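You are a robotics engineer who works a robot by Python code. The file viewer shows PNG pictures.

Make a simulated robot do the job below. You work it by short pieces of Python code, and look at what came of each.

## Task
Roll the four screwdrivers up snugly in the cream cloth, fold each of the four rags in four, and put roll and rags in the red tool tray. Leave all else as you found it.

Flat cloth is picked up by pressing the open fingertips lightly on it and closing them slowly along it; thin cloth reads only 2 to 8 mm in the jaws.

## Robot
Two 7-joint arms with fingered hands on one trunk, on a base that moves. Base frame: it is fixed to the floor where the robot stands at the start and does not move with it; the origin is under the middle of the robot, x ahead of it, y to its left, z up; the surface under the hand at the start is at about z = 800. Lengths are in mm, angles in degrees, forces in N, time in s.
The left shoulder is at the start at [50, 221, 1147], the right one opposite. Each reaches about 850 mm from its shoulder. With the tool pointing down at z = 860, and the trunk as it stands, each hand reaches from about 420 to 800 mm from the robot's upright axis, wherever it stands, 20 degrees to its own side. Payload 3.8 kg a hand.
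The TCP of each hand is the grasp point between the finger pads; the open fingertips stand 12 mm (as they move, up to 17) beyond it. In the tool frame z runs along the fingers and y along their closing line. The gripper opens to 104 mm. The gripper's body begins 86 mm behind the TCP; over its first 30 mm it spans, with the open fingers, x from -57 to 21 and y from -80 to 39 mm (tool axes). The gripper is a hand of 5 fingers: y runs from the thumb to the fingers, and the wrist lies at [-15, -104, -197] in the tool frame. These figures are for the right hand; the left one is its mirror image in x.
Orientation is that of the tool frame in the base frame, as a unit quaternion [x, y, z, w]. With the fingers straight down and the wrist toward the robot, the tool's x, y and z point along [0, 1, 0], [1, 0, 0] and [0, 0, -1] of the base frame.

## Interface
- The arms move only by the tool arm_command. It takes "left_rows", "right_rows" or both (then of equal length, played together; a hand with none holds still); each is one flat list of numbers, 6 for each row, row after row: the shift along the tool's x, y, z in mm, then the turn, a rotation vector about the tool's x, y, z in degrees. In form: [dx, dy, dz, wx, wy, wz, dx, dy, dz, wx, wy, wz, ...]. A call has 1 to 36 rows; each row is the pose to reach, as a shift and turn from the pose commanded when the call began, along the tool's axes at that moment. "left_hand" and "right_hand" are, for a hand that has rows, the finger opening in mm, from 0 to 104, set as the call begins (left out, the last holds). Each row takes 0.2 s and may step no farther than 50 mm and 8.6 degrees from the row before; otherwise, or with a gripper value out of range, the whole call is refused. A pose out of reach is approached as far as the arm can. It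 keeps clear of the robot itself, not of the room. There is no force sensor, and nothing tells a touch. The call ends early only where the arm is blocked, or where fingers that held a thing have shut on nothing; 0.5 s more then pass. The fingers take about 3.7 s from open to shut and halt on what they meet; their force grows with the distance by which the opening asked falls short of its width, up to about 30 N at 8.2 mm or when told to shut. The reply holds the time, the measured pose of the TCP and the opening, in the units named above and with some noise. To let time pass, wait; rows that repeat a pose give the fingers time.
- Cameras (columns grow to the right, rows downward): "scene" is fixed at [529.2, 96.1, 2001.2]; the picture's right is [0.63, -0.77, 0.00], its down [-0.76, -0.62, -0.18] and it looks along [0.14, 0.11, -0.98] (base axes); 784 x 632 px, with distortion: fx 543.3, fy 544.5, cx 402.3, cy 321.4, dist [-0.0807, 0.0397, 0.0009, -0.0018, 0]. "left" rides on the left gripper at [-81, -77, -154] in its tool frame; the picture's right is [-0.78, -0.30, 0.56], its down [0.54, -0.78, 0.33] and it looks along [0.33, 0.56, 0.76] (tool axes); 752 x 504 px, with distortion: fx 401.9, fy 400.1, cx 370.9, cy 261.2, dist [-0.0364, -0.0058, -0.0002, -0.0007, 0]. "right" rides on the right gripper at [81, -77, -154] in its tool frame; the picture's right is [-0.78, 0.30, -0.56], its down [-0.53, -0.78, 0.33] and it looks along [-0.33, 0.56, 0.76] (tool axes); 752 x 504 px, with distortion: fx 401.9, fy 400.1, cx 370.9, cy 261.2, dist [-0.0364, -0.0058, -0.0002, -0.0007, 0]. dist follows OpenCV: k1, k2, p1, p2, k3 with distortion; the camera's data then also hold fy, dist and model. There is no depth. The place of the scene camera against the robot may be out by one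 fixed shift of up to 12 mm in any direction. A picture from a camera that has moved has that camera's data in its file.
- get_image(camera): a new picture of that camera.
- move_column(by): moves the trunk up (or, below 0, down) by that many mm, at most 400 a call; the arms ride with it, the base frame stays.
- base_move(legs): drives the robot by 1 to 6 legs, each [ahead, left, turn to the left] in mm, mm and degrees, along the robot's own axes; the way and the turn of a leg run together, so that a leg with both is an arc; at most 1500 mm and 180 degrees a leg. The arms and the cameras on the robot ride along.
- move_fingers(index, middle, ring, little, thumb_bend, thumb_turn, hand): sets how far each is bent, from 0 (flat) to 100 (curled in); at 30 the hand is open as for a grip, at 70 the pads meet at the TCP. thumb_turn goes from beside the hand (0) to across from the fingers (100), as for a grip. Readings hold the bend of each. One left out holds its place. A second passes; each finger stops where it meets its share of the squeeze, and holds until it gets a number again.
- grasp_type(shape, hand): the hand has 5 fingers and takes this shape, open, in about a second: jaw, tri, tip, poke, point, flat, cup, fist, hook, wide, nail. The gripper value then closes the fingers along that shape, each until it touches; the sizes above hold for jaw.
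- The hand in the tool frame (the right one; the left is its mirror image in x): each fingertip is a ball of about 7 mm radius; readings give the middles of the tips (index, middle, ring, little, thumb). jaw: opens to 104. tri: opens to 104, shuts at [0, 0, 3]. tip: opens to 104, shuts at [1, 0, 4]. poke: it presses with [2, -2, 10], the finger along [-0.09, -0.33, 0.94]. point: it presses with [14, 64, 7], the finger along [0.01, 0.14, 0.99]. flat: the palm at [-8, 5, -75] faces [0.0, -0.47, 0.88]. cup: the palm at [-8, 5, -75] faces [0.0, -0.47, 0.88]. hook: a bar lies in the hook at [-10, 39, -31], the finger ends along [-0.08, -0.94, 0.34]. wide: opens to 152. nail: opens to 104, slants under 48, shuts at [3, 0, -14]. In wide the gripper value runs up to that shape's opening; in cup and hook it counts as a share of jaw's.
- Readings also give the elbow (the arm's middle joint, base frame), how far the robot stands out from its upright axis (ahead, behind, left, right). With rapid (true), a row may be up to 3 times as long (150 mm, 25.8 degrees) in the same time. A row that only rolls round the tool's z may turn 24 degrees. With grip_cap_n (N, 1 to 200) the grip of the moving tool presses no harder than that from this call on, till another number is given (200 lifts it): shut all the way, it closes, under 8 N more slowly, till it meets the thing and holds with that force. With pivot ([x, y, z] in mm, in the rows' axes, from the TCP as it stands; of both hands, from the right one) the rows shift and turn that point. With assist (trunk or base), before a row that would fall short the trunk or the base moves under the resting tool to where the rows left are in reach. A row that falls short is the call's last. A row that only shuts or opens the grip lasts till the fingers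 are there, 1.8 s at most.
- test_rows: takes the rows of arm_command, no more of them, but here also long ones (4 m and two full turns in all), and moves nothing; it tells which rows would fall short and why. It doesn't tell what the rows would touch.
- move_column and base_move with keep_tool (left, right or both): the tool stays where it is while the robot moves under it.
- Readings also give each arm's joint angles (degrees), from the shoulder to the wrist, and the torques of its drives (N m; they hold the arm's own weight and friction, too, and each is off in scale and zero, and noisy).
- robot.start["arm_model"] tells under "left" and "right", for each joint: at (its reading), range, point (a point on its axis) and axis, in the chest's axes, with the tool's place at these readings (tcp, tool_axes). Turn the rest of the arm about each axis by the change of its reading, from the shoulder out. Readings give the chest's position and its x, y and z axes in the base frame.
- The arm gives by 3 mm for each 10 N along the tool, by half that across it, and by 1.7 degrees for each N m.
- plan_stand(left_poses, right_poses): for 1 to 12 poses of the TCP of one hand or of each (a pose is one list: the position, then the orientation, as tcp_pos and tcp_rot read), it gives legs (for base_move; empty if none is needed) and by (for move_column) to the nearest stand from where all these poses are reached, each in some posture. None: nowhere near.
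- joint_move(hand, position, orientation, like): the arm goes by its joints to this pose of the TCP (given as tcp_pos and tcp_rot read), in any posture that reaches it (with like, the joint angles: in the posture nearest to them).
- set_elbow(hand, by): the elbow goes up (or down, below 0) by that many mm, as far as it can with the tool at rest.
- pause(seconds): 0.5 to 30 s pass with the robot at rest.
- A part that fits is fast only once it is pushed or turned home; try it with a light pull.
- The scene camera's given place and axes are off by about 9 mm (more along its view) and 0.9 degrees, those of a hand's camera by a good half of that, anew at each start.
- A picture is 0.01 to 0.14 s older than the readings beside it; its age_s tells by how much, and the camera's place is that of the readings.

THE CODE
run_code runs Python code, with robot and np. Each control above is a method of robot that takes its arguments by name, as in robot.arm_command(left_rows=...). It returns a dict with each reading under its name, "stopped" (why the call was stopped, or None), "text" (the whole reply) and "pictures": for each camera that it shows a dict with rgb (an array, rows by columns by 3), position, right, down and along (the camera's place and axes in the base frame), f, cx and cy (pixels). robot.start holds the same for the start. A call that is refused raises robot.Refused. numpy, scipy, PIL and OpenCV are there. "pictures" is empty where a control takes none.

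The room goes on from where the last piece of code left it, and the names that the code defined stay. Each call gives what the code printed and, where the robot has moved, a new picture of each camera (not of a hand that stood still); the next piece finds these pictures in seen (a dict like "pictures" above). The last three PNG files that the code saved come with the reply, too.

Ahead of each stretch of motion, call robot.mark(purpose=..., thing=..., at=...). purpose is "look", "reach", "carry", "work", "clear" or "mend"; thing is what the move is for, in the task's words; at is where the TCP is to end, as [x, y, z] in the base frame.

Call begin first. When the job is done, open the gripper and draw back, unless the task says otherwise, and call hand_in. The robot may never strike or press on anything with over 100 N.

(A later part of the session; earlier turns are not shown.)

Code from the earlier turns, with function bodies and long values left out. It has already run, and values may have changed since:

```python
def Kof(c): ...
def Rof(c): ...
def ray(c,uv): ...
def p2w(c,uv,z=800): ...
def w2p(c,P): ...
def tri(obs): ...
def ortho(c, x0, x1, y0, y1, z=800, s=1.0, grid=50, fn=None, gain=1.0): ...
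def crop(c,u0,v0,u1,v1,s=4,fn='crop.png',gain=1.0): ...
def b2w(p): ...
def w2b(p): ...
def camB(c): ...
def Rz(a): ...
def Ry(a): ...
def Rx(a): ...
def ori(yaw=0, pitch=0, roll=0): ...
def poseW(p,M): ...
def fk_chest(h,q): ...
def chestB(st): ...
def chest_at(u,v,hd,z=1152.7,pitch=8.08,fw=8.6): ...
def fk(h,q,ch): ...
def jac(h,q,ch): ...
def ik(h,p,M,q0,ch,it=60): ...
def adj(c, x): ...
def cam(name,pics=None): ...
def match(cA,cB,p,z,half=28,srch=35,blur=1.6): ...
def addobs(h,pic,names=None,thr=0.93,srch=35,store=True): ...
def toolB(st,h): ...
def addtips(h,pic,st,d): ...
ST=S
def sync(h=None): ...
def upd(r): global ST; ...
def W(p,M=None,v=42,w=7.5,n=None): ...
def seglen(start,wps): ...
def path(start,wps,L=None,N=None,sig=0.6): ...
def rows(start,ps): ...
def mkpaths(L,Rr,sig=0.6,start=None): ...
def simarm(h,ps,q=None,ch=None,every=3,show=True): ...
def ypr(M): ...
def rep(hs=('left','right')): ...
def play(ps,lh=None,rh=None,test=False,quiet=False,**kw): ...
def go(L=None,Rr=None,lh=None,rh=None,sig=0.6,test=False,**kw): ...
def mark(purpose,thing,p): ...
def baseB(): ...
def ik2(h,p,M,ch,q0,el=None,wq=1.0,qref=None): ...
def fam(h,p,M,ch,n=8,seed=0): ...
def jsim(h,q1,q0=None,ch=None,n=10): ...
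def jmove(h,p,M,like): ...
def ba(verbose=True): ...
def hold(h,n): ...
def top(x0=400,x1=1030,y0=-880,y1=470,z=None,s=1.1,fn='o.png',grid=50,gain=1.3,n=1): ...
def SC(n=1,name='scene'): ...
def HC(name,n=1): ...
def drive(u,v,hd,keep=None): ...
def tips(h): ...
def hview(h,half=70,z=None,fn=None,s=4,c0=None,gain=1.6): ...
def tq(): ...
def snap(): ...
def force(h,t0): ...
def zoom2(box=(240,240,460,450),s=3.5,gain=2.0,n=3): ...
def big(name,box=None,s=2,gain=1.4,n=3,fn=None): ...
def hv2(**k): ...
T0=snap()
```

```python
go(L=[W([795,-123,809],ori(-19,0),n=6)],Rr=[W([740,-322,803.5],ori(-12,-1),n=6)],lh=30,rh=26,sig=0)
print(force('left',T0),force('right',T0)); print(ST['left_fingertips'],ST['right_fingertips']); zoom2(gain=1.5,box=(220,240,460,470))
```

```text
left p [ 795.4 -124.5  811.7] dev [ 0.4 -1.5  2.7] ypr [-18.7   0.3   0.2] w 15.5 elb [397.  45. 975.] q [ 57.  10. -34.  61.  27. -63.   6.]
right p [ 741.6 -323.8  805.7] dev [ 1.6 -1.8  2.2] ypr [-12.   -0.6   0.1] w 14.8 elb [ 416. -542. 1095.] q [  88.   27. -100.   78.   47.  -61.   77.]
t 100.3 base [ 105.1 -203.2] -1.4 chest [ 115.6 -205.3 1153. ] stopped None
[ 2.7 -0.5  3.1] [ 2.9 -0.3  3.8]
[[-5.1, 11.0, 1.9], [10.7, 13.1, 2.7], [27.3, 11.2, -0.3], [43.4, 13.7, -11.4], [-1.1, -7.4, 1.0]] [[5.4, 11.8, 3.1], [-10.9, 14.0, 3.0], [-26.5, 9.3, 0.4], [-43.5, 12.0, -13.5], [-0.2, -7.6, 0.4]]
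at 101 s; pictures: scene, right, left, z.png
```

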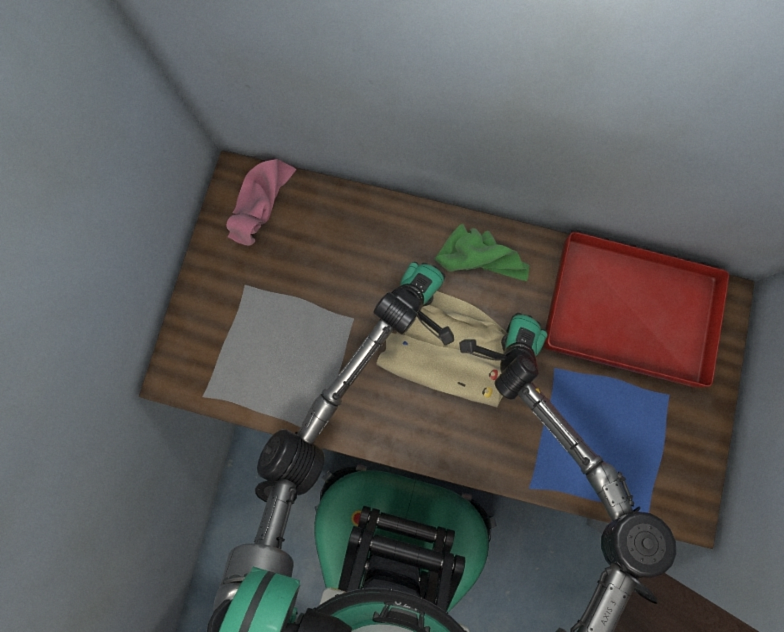

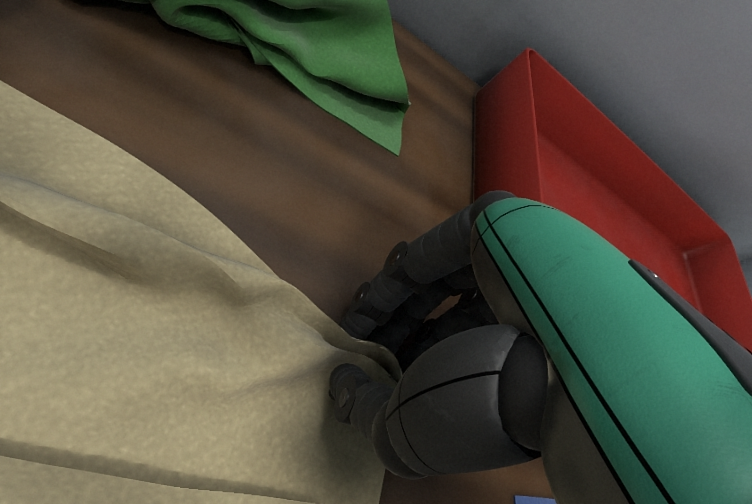

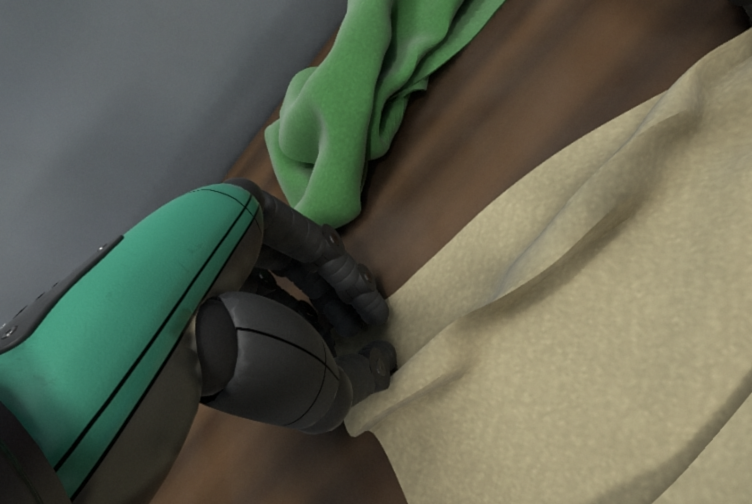

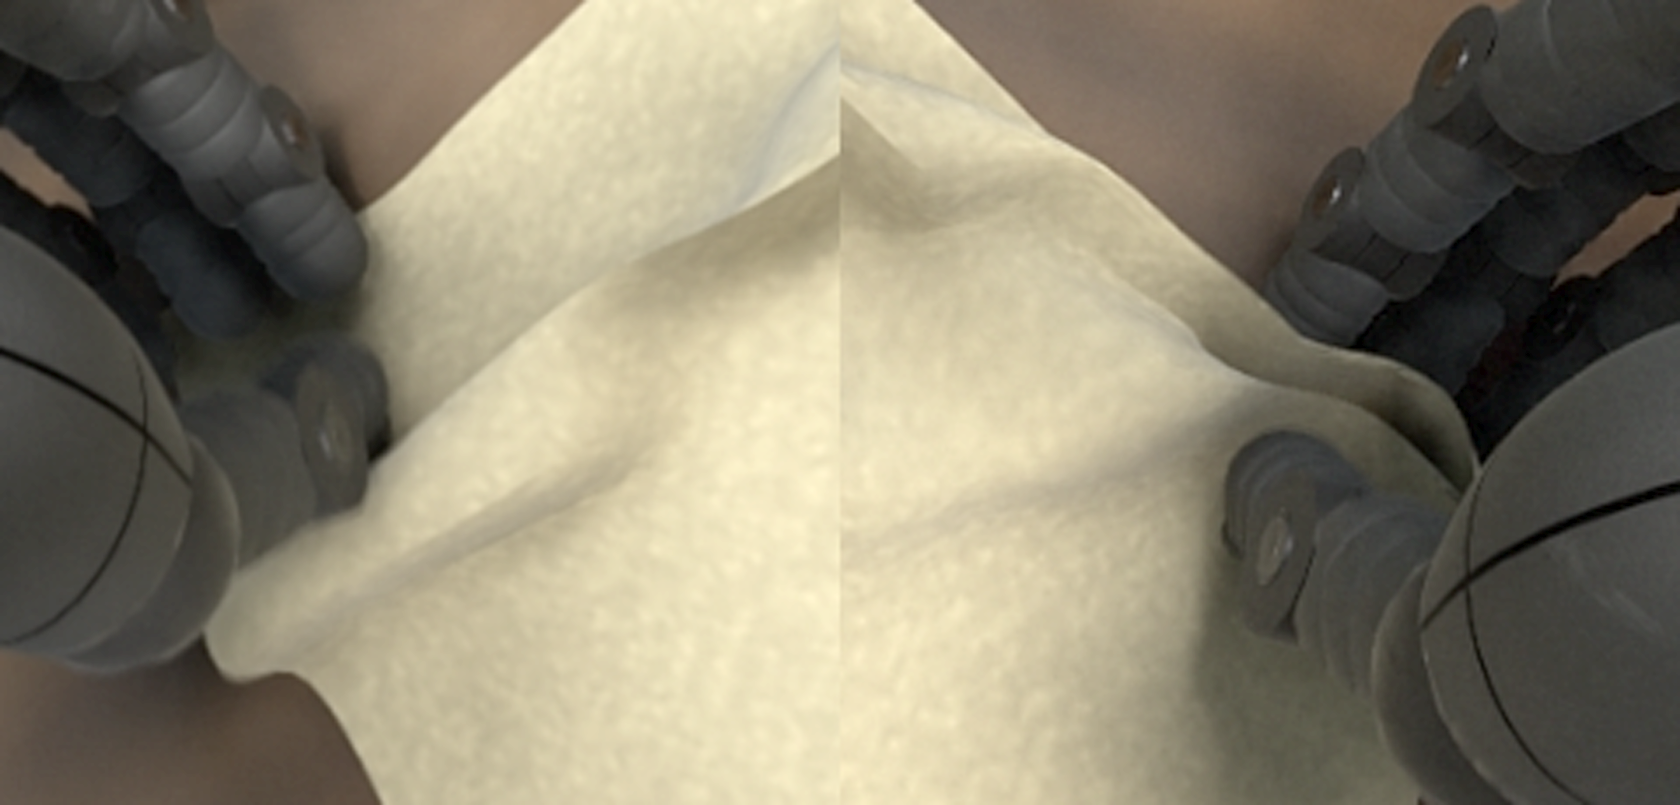

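```python
go(L=[W([800,-124,845],ori(-19,0),n=3),W([776,-117,846],ori(-19,1.5),n=3),W([774,-116,830],ori(-19,1.5),n=2)],
   Rr=[W([740,-322,804],ori(-12,-1),n=3),W([740,-322,804],n=3),W([740,-322,806],n=2)],lh=58,rh=0,sig=0.2,grip_cap_n=25)
print(ST['left_fingertips'],ST['right_fingertips']); zoom2(gain=1.5,box=(220,240,460,470)); hv2(half=70,s=5,gain=1.3)
```

```text
left p [ 774.4 -116.8  830.2] dev [ 0.4 -0.8  0.2] ypr [-18.7   1.5   0.1] w 57.0 elb [381.  66. 961.] q [ 53.  14. -32.  73.  27. -68.   9.]
right p [ 740.5 -323.   805.8] dev [ 0.5 -1.  -0.2] ypr [-11.9  -0.9   0. ] w 5.5 elb [ 416. -542. 1096.] q [  88.   27. -100.   78.   48.  -62.   77.]
t 102.8 base [ 105.  -203.1] -1.4 chest [ 116.1 -205.4 1152.9] stopped None
[[-5.9, 35.4, 3.8], [10.3, 35.4, 4.0], [28.4, 37.5, 0.1], [42.7, 39.0, -11.5], [0.1, -36.9, 2.9]] [[8.7, 8.7, 3.4], [-10.7, 6.6, 2.3], [-26.9, 5.0, 0.8], [-42.1, 5.5, -12.3], [1.2, -2.5, 0.1]]
at 103 s; pictures: scene, right, left, z.png, hv.png
```

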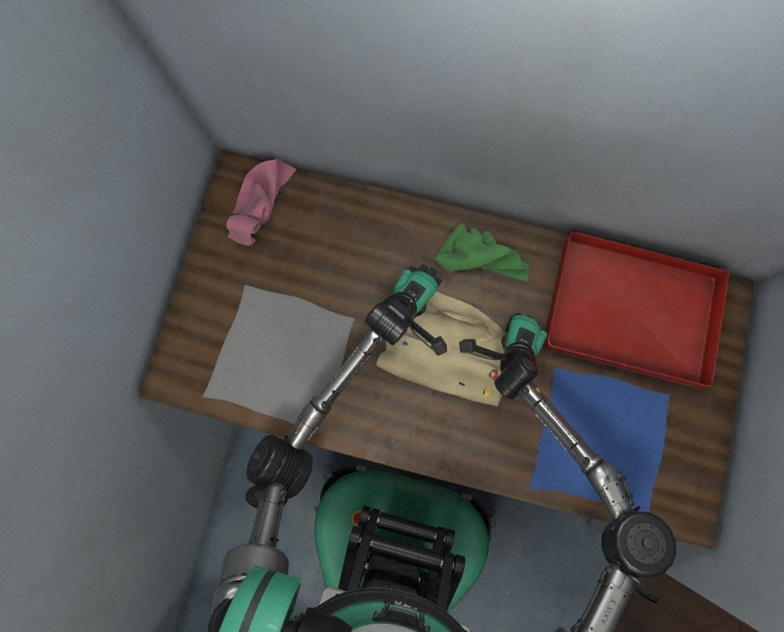

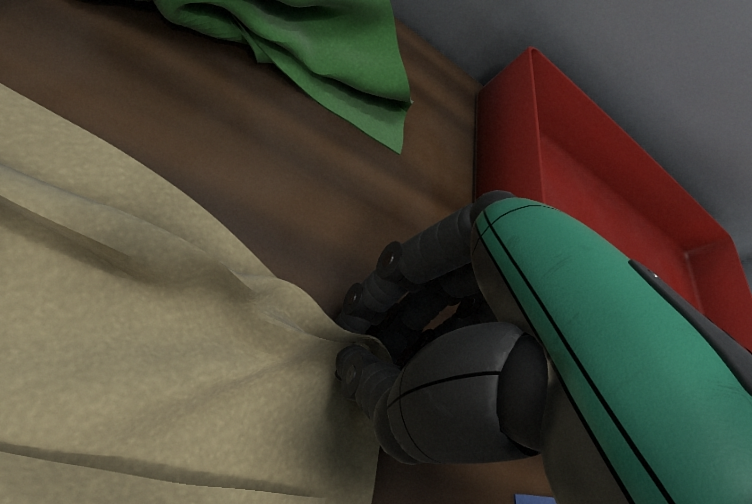

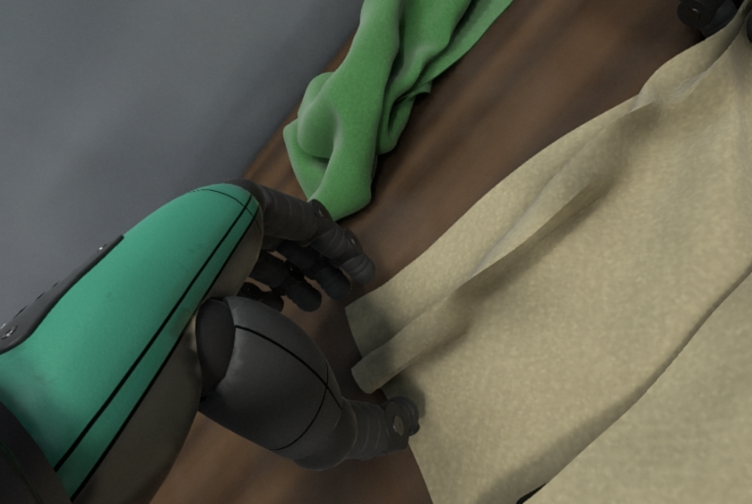

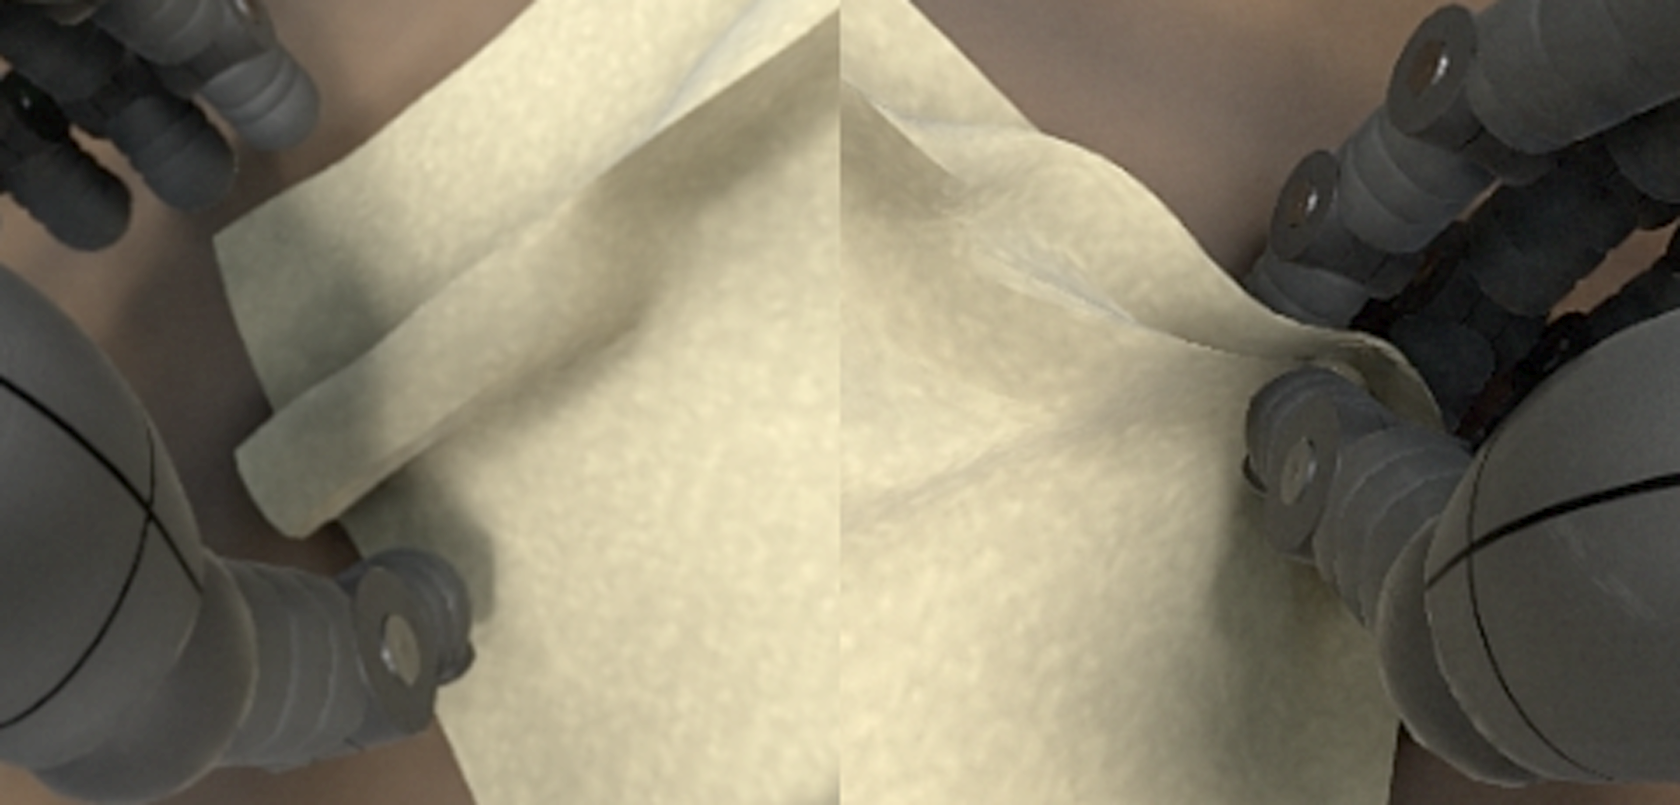

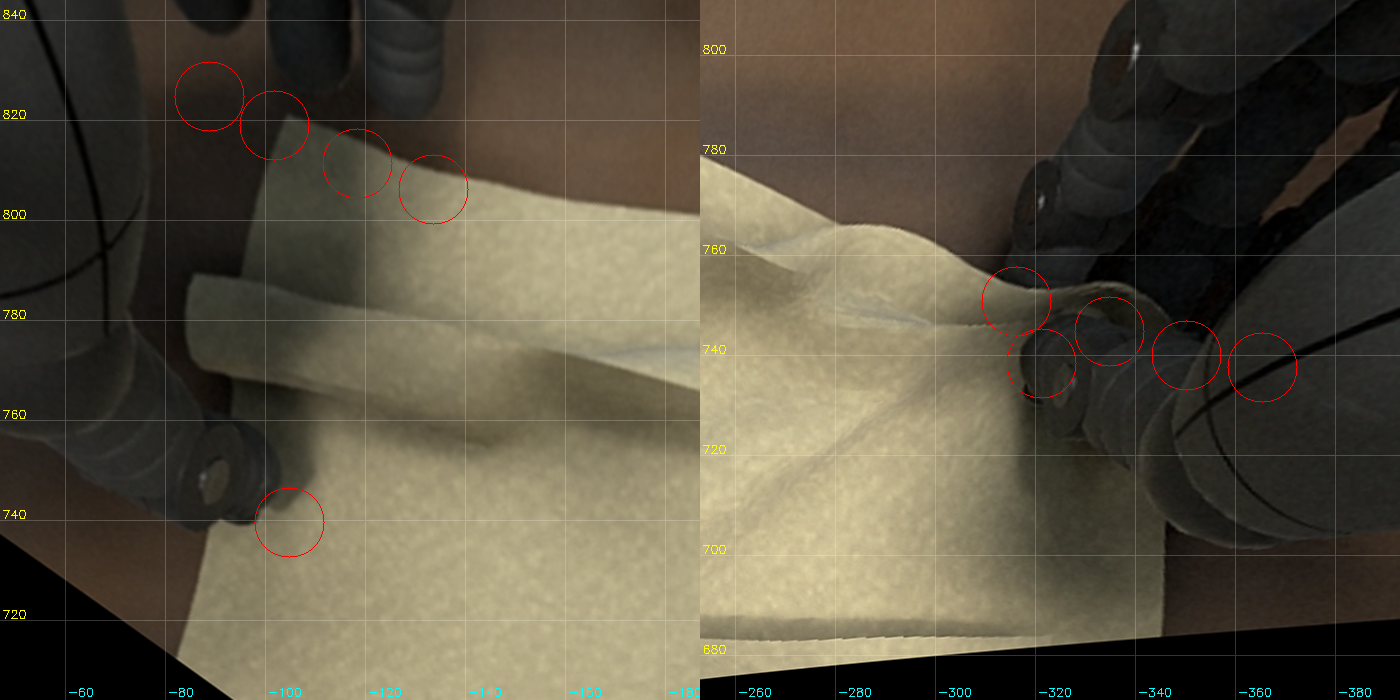

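```python
go(L=[W([774,-120,817],ori(-19,1.2),v=9),W([774,-120,810],v=5)],sig=0.2,quiet=True)
go(L=[W([766,-117,810],ori(-19,1.2),n=6)],lh=28,sig=0,quiet=True)
go(L=[W([766,-117,810.5],ori(-19,1.2),n=4)],lh=0,sig=0,grip_cap_n=25)
print(ST['left_fingertips'],ST['right_fingertips']); zoom2(gain=1.5,box=(220,240,460,470)); top(520,900,-420,-20,z=815,s=2,grid=25)
```

```text
left p [ 766.3 -118.3  812.7] dev [ 0.3 -1.3  2.2] ypr [-18.7   1.6  -0.1] w 4.0 elb [373.  67. 952.] q [ 50.  15. -33.  74.  26. -66.  10.]
t 107.0 base [ 105.  -203.1] -1.4 chest [ 115.2 -205.3 1152.9] stopped None
[[-8.7, 8.7, 4.2], [10.2, 7.2, 2.8], [28.4, 4.1, 0.7], [41.6, 6.5, -12.2], [-0.8, -1.7, -0.4]] [[2.5, 11.9, 4.8], [-10.7, 6.3, 2.8], [-27.6, 3.6, 1.4], [-41.9, 4.7, -12.8], [-0.3, -1.1, -0.1]]
at 107 s; pictures: scene, right, left, z.png, o.png
```

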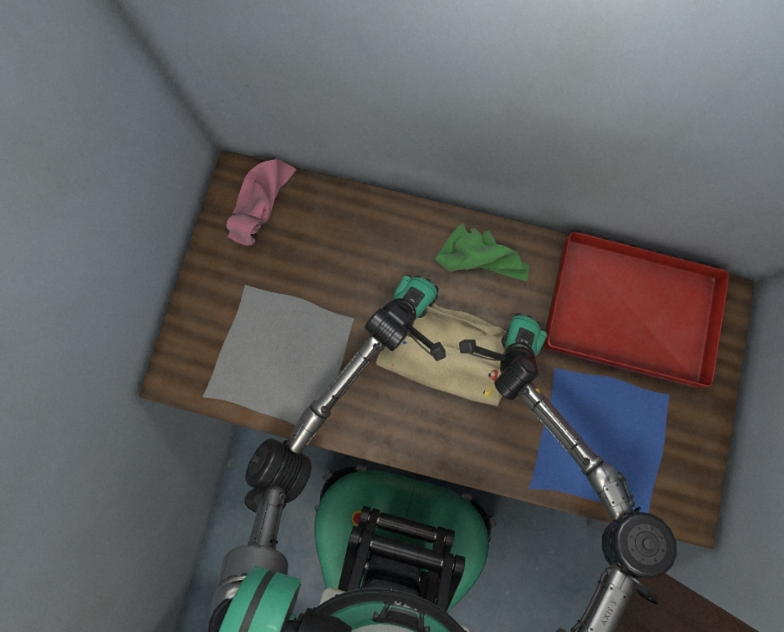

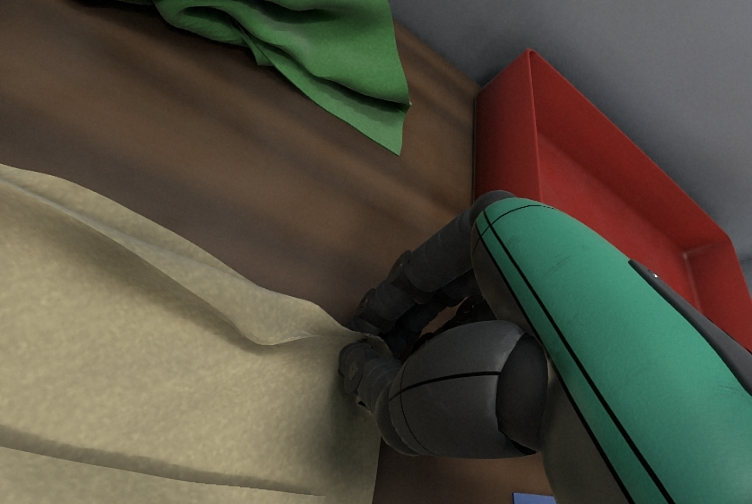

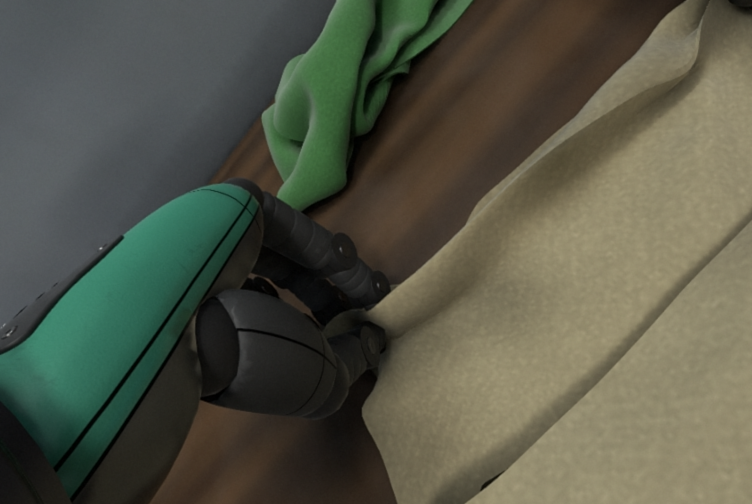

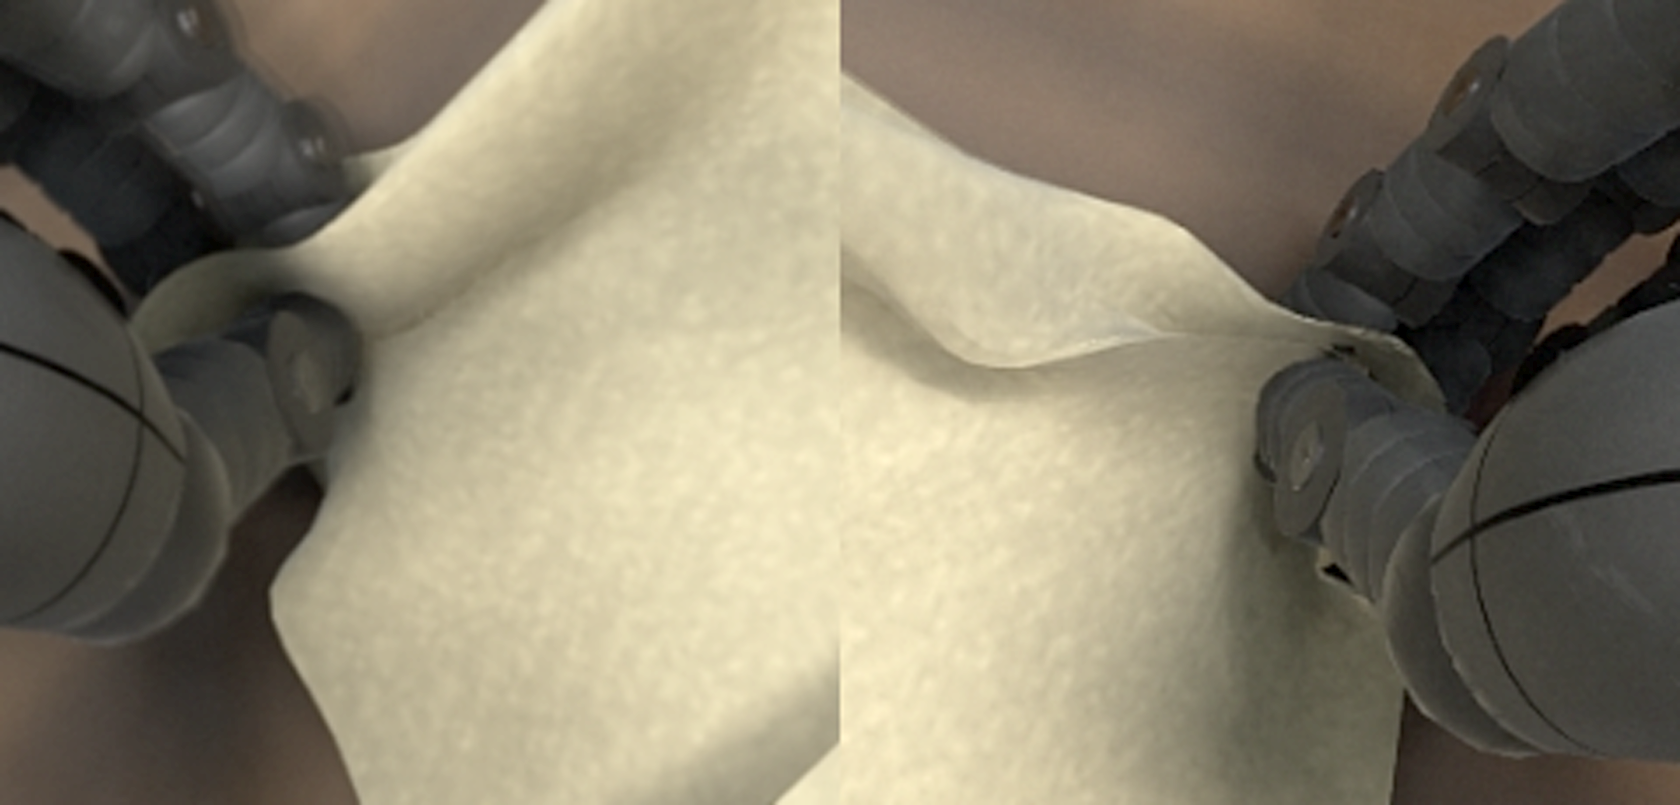

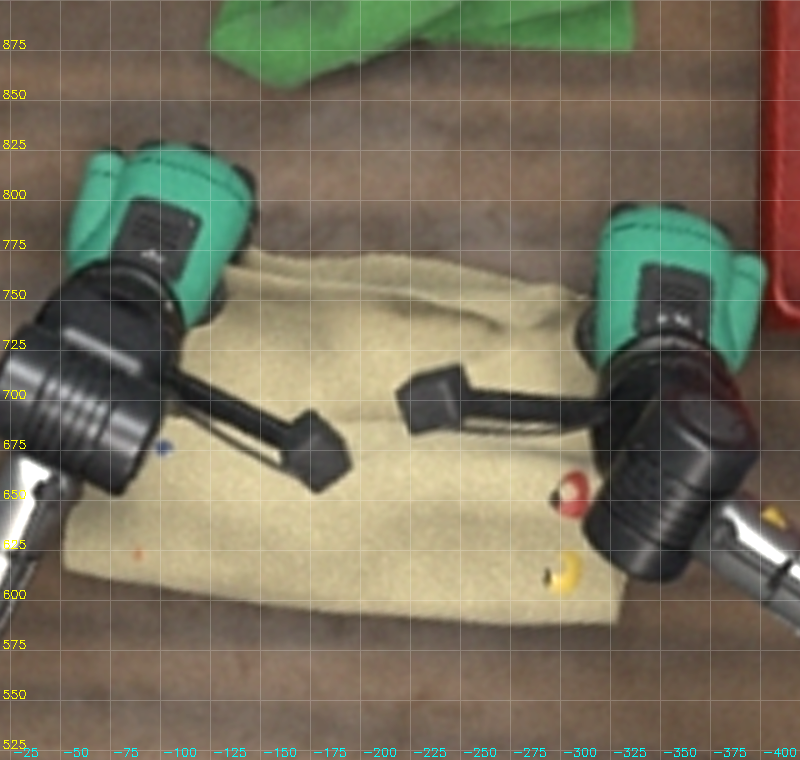

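```python
mark('work','cream cloth',[625,-86,857])
wl=[W([757,-113,835],ori(-17,1),v=14),W([728,-103,864],ori(-14,0),v=16),W([685,-94,871],ori(-11,0),v=16),W([650,-89,863],ori(-9,0),v=13),W([625,-86,857],ori(-8,0),v=10)]
wr=[W([733,-322,830],ori(-11,-1),v=14),W([705,-319,859],ori(-10,0),v=16),W([662,-315,866],ori(-9,0),v=16),W([635,-313,858],ori(-8,0),v=13),W([615,-311,852],ori(-7,0),v=10)]
go(wl,wr)
print(ST['left_fingertips'],ST['right_fingertips']); top(480,860,-420,-20,z=820,s=2,grid=25)
```

```text
left p [624.  -90.3 857.9] dev [-1.  -4.3  0.9] ypr [-8.1  0.1 -0.5] w 0.0 elb [294. 128. 911.] q [ 31.  26. -28. 116.  19. -88.  30.]
right p [ 614.7 -308.2  852.6] dev [-0.3  2.8  0.6] ypr [-6.8  0.3  0.5] w 1.2 elb [ 380. -609. 1118.] q [  92.   42. -100.  114.   42.  -74.   88.]
t 110.6 base [ 105.  -203.1] -1.4 chest [ 116.4 -205.4 1152.5] stopped None
[[-6.5, 8.8, 5.6], [11.4, 7.7, 4.8], [27.9, 0.1, 1.0], [43.2, 0.7, -11.2], [4.5, -0.2, -0.9]] [[2.5, 11.9, 4.8], [-10.7, 6.3, 2.8], [-27.6, 3.6, 1.4], [-41.9, 4.7, -12.8], [3.3, -1.4, 0.5]]
at 111 s; pictures: scene, right, left, o.png
```

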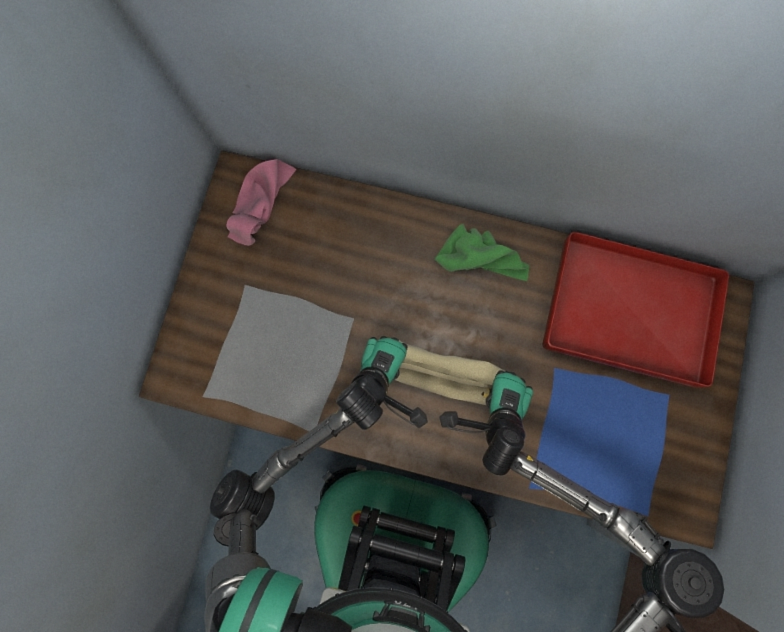

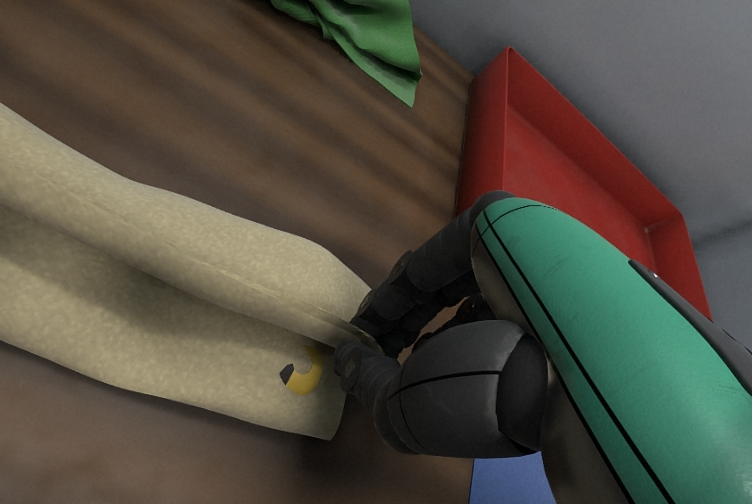

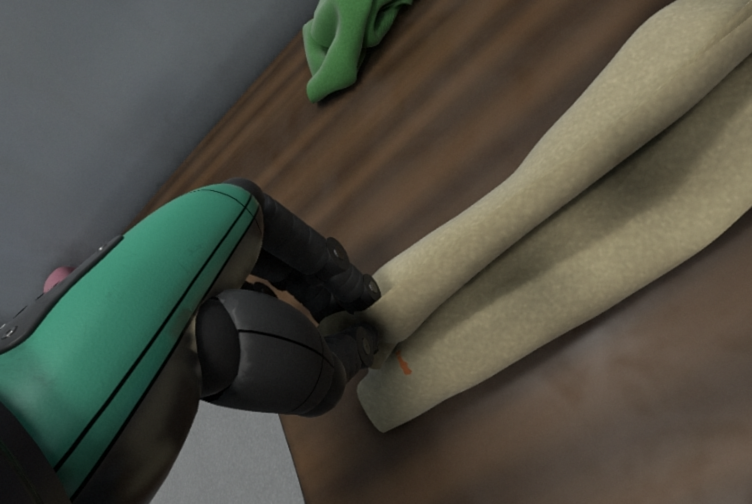

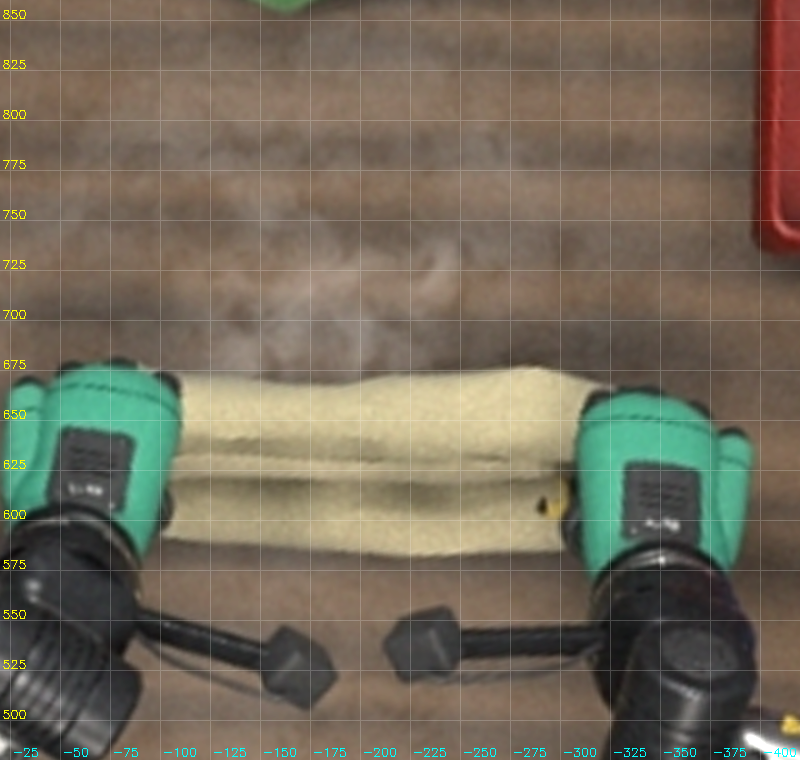

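```python
go([W([610,-92,854],ori(-7,0),v=8)],[W([596,-305,848],ori(-6,0),v=8)])
print(ST['left_fingertips'],ST['right_fingertips']); top(480,860,-420,-20,z=820,s=2,grid=25); zoom2(gain=1.4,box=(120,200,460,470),s=2.4)
```

```text
left p [610.5 -93.5 854.3] dev [ 0.5 -1.5  0.3] ypr [-6.9  0.3 -0.1] w 0.0 elb [286. 133. 909.] q [ 30.  27. -30. 119.  17. -89.  33.]
right p [ 596.  -305.6  848.5] dev [ 0.  -0.6  0.5] ypr [-5.8  0.1  0.3] w 1.2 elb [ 376. -612. 1115.] q [  91.   43. -101.  118.   40.  -75.   89.]
t 111.8 base [ 105.  -203.1] -1.4 chest [ 116.5 -205.5 1152.7] stopped None
[[-6.2, 7.3, 4.8], [11.4, 7.7, 4.8], [27.9, 0.1, 1.0], [43.2, 0.7, -11.2], [4.5, -0.2, -0.9]] [[1.0, 11.4, 4.9], [-10.7, 6.3, 2.8], [-27.6, 3.6, 1.4], [-41.9, 4.7, -12.8], [1.5, -1.2, 0.8]]
at 112 s; pictures: scene, right, left, o.png, z.png
```

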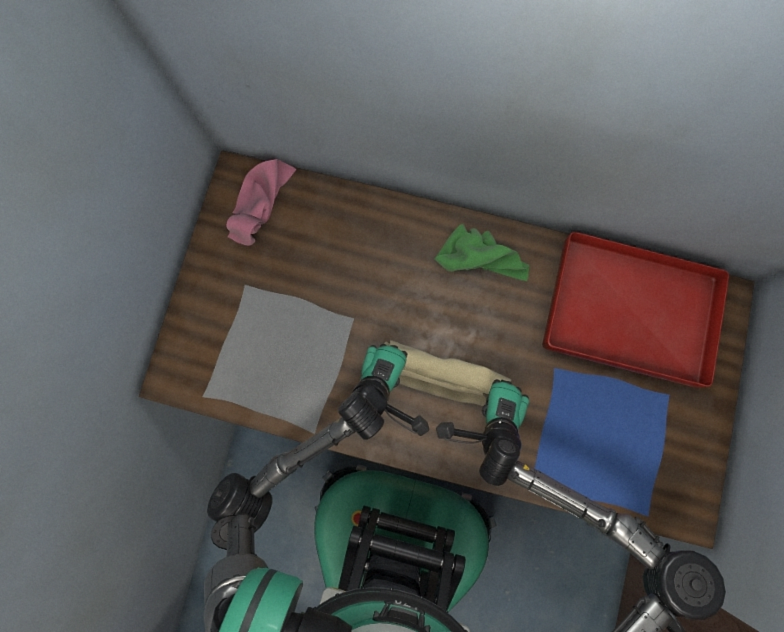

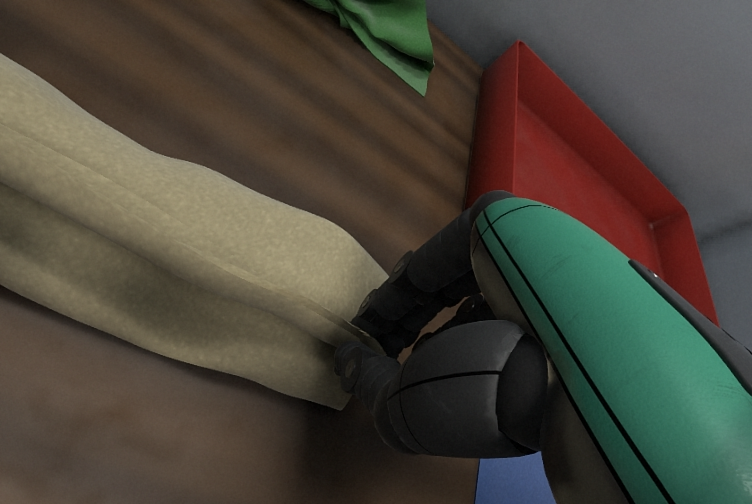

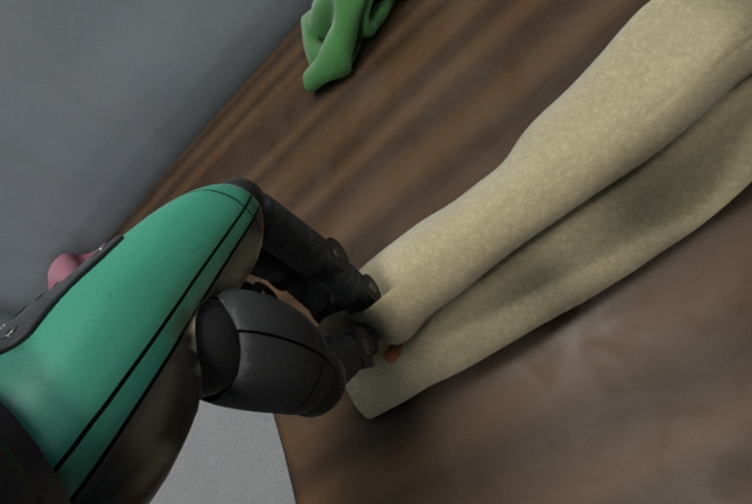

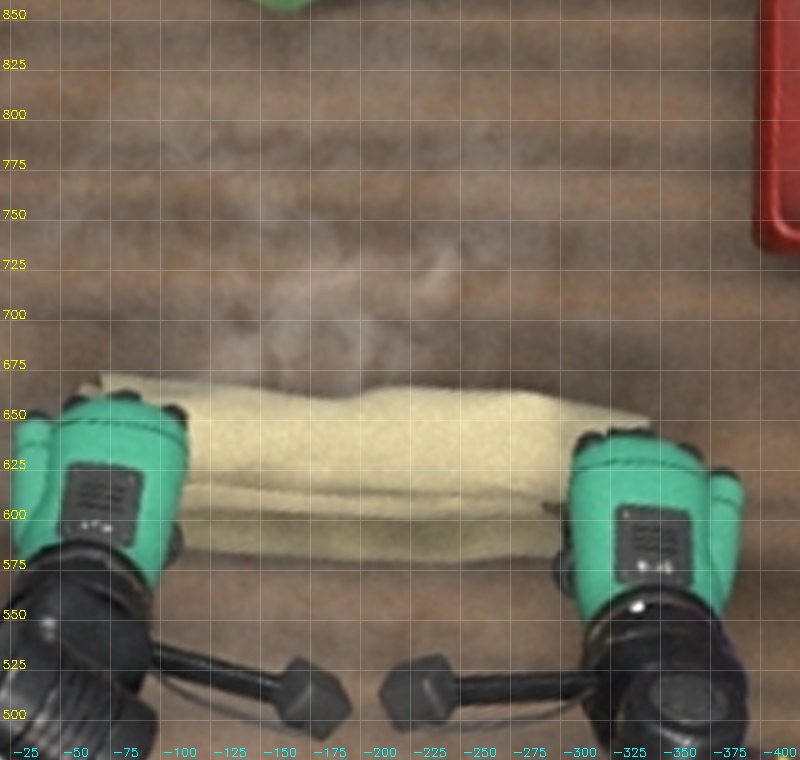

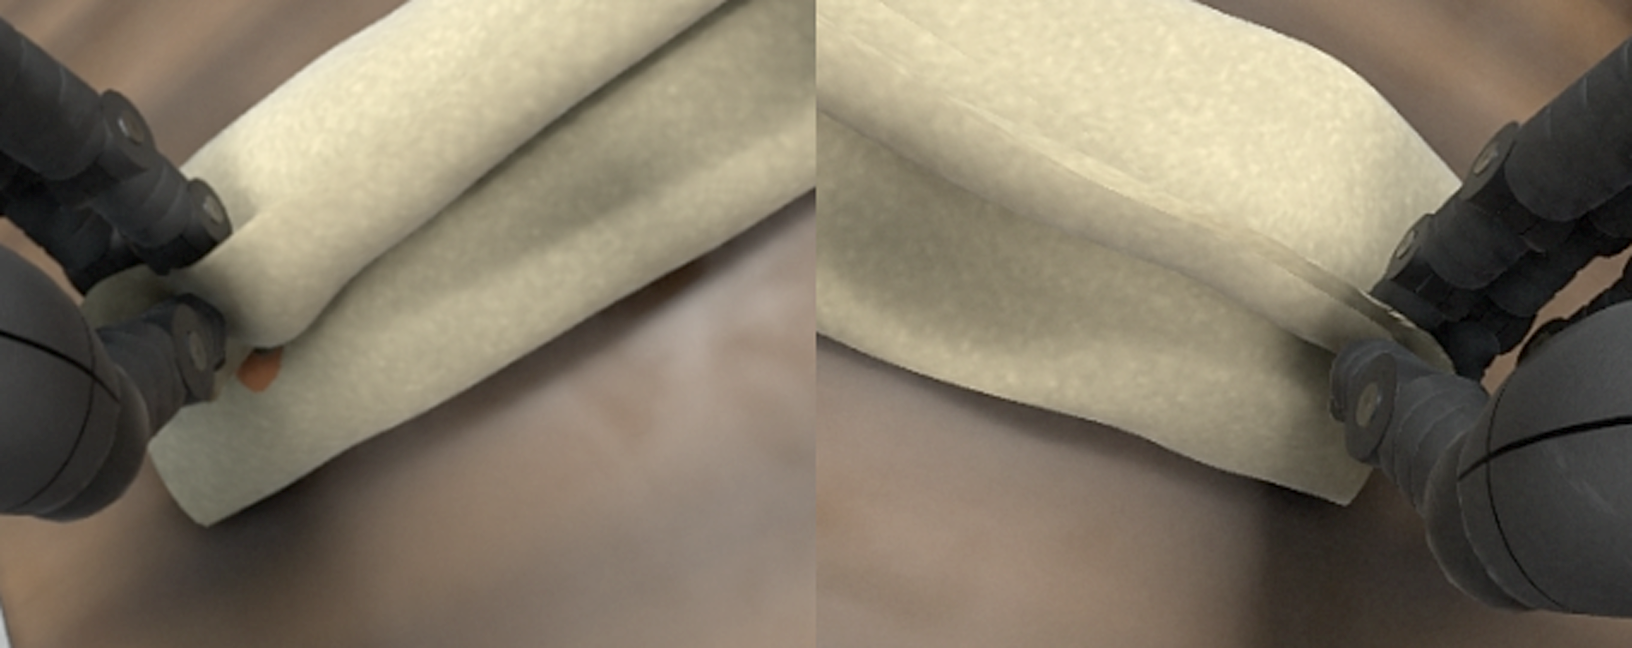

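```python
go([W([612,-92,856],n=3),W([622,-96,866],n=5)],[W([598,-305,850],n=3),W([612,-305,861],n=5)],lh=56,rh=56,sig=0.3)
top(480,860,-420,-20,z=820,s=2,grid=25); zoom2(gain=1.4,box=(120,200,460,500),s=2.4)
```

```text
left p [622.9 -96.6 865.6] dev [ 0.9 -0.6 -0.4] ypr [-6.9  0.2 -0. ] w 56.0 elb [300. 125. 913.] q [ 33.  26. -30. 116.  18. -90.  32.]
right p [ 612.4 -306.5  860.5] dev [ 0.4 -1.5 -0.5] ypr [-5.8  0.   0.2] w 55.5 elb [ 380. -609. 1119.] q [ 92.  42. -99. 115.  43. -75.  86.]
t 114.7 base [ 105.  -203.1] -1.4 chest [ 116.5 -205.6 1152.7] stopped None
at 115 s; pictures: scene, right, left, o.png, z.png
```

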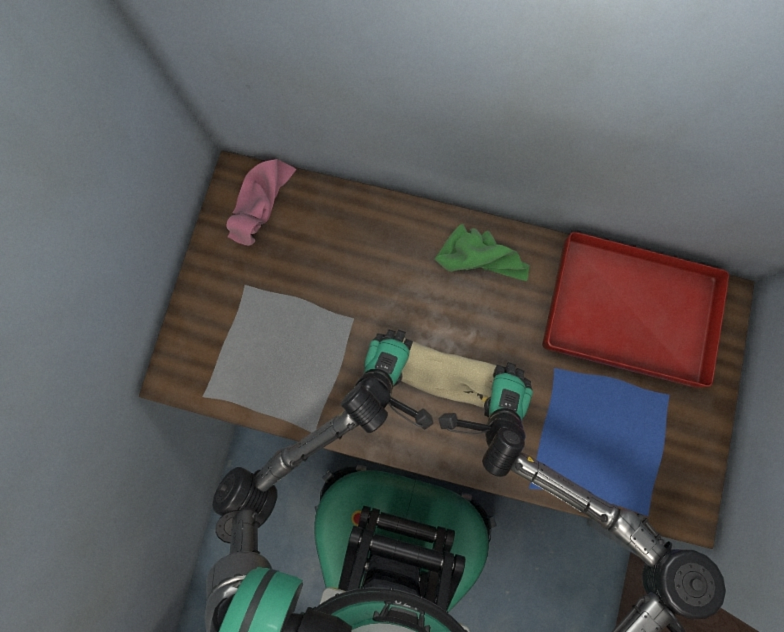

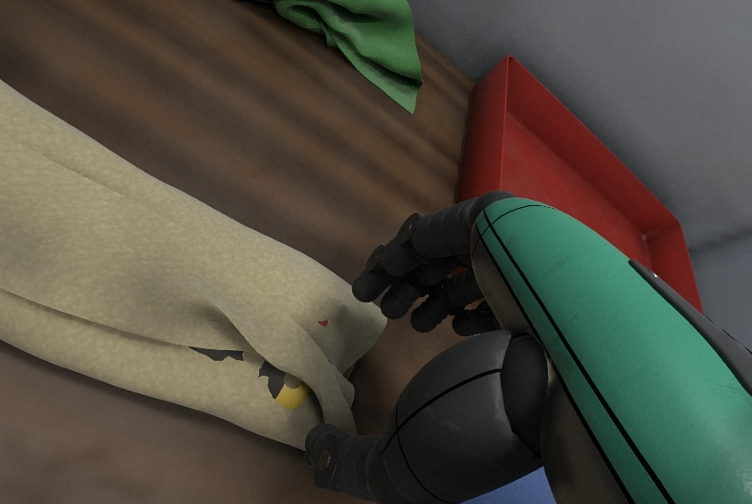

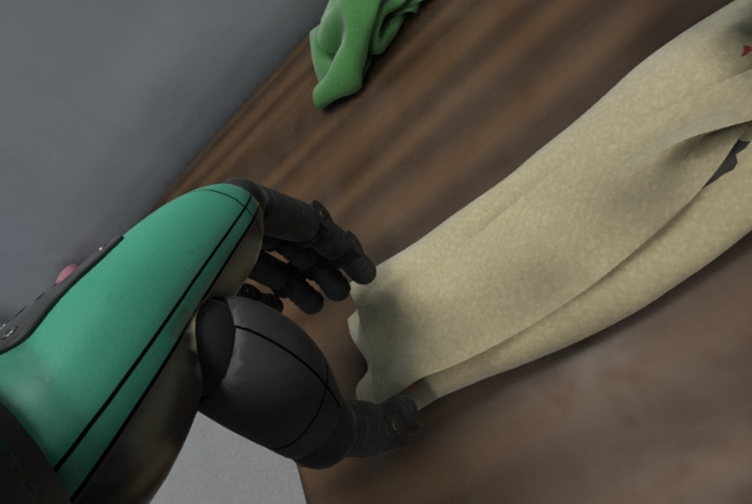

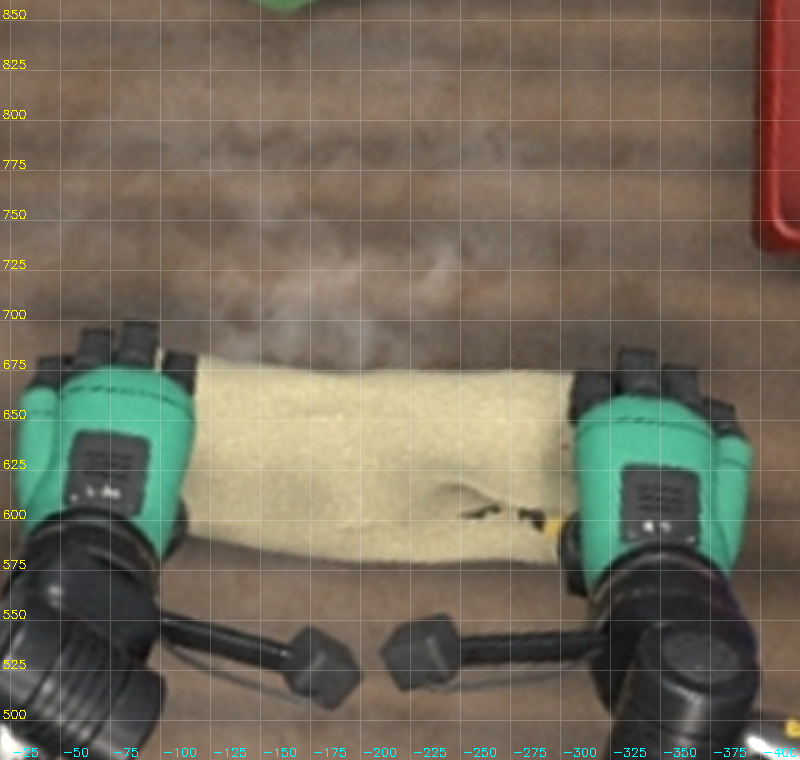

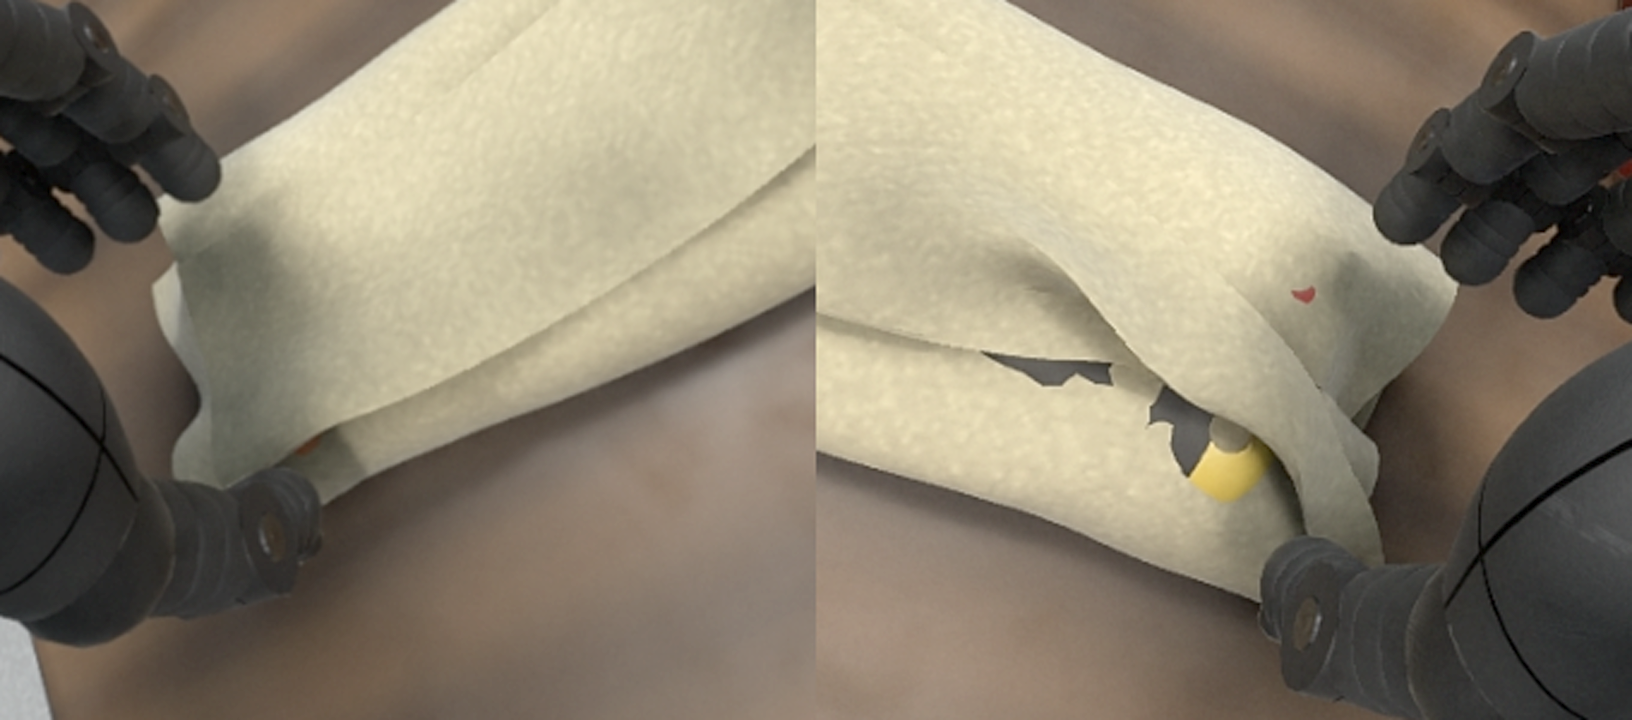

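```python
mark('work','cream cloth',[530,-110,850])
T0=snap()
go([W([630,-118,868],ori(-18,-10),v=12,w=5),W([627,-118,857.5],v=6)],[W([622,-297,863],ori(10,-10),v=12,w=5),W([619,-297,852],v=6)],sig=0.3)
print(force('left',T0),force('right',T0),tips('left')[:3],tips('right')[:3]); zoom2(gain=1.4,box=(120,200,460,500),s=2.4)
```

```text
left p [ 627.4 -119.1  857.6] dev [ 0.4 -1.1  0.1] ypr [-17.6  -9.8  -0.1] w 56.0 elb [334. 102. 927.] q [ 41.  21. -32. 106.  28. -95.  22.]
right p [ 620.  -298.4  851.7] dev [ 1.  -1.4 -0.3] ypr [10.  -9.7  0.1] w 55.5 elb [ 386. -601. 1124.] q [ 94.  41. -98. 105.  60. -65.  61.]
t 116.7 base [ 105.  -203.1] -1.4 chest [ 116.4 -205.5 1152.6] stopped None
[ 1.3 -0.4 -1.8] [ 0.7 -0.9 -0.2] [[ 658.1 -135.   847.8]
 [ 663.2 -118.7  848.7]
 [ 668.7 -103.7  850.5]] [[ 652.1 -286.3  842.2]
 [ 656.2 -303.3  842.3]
 [ 658.3 -318.5  845.6]]
at 117 s; pictures: scene, right, left, z.png
```

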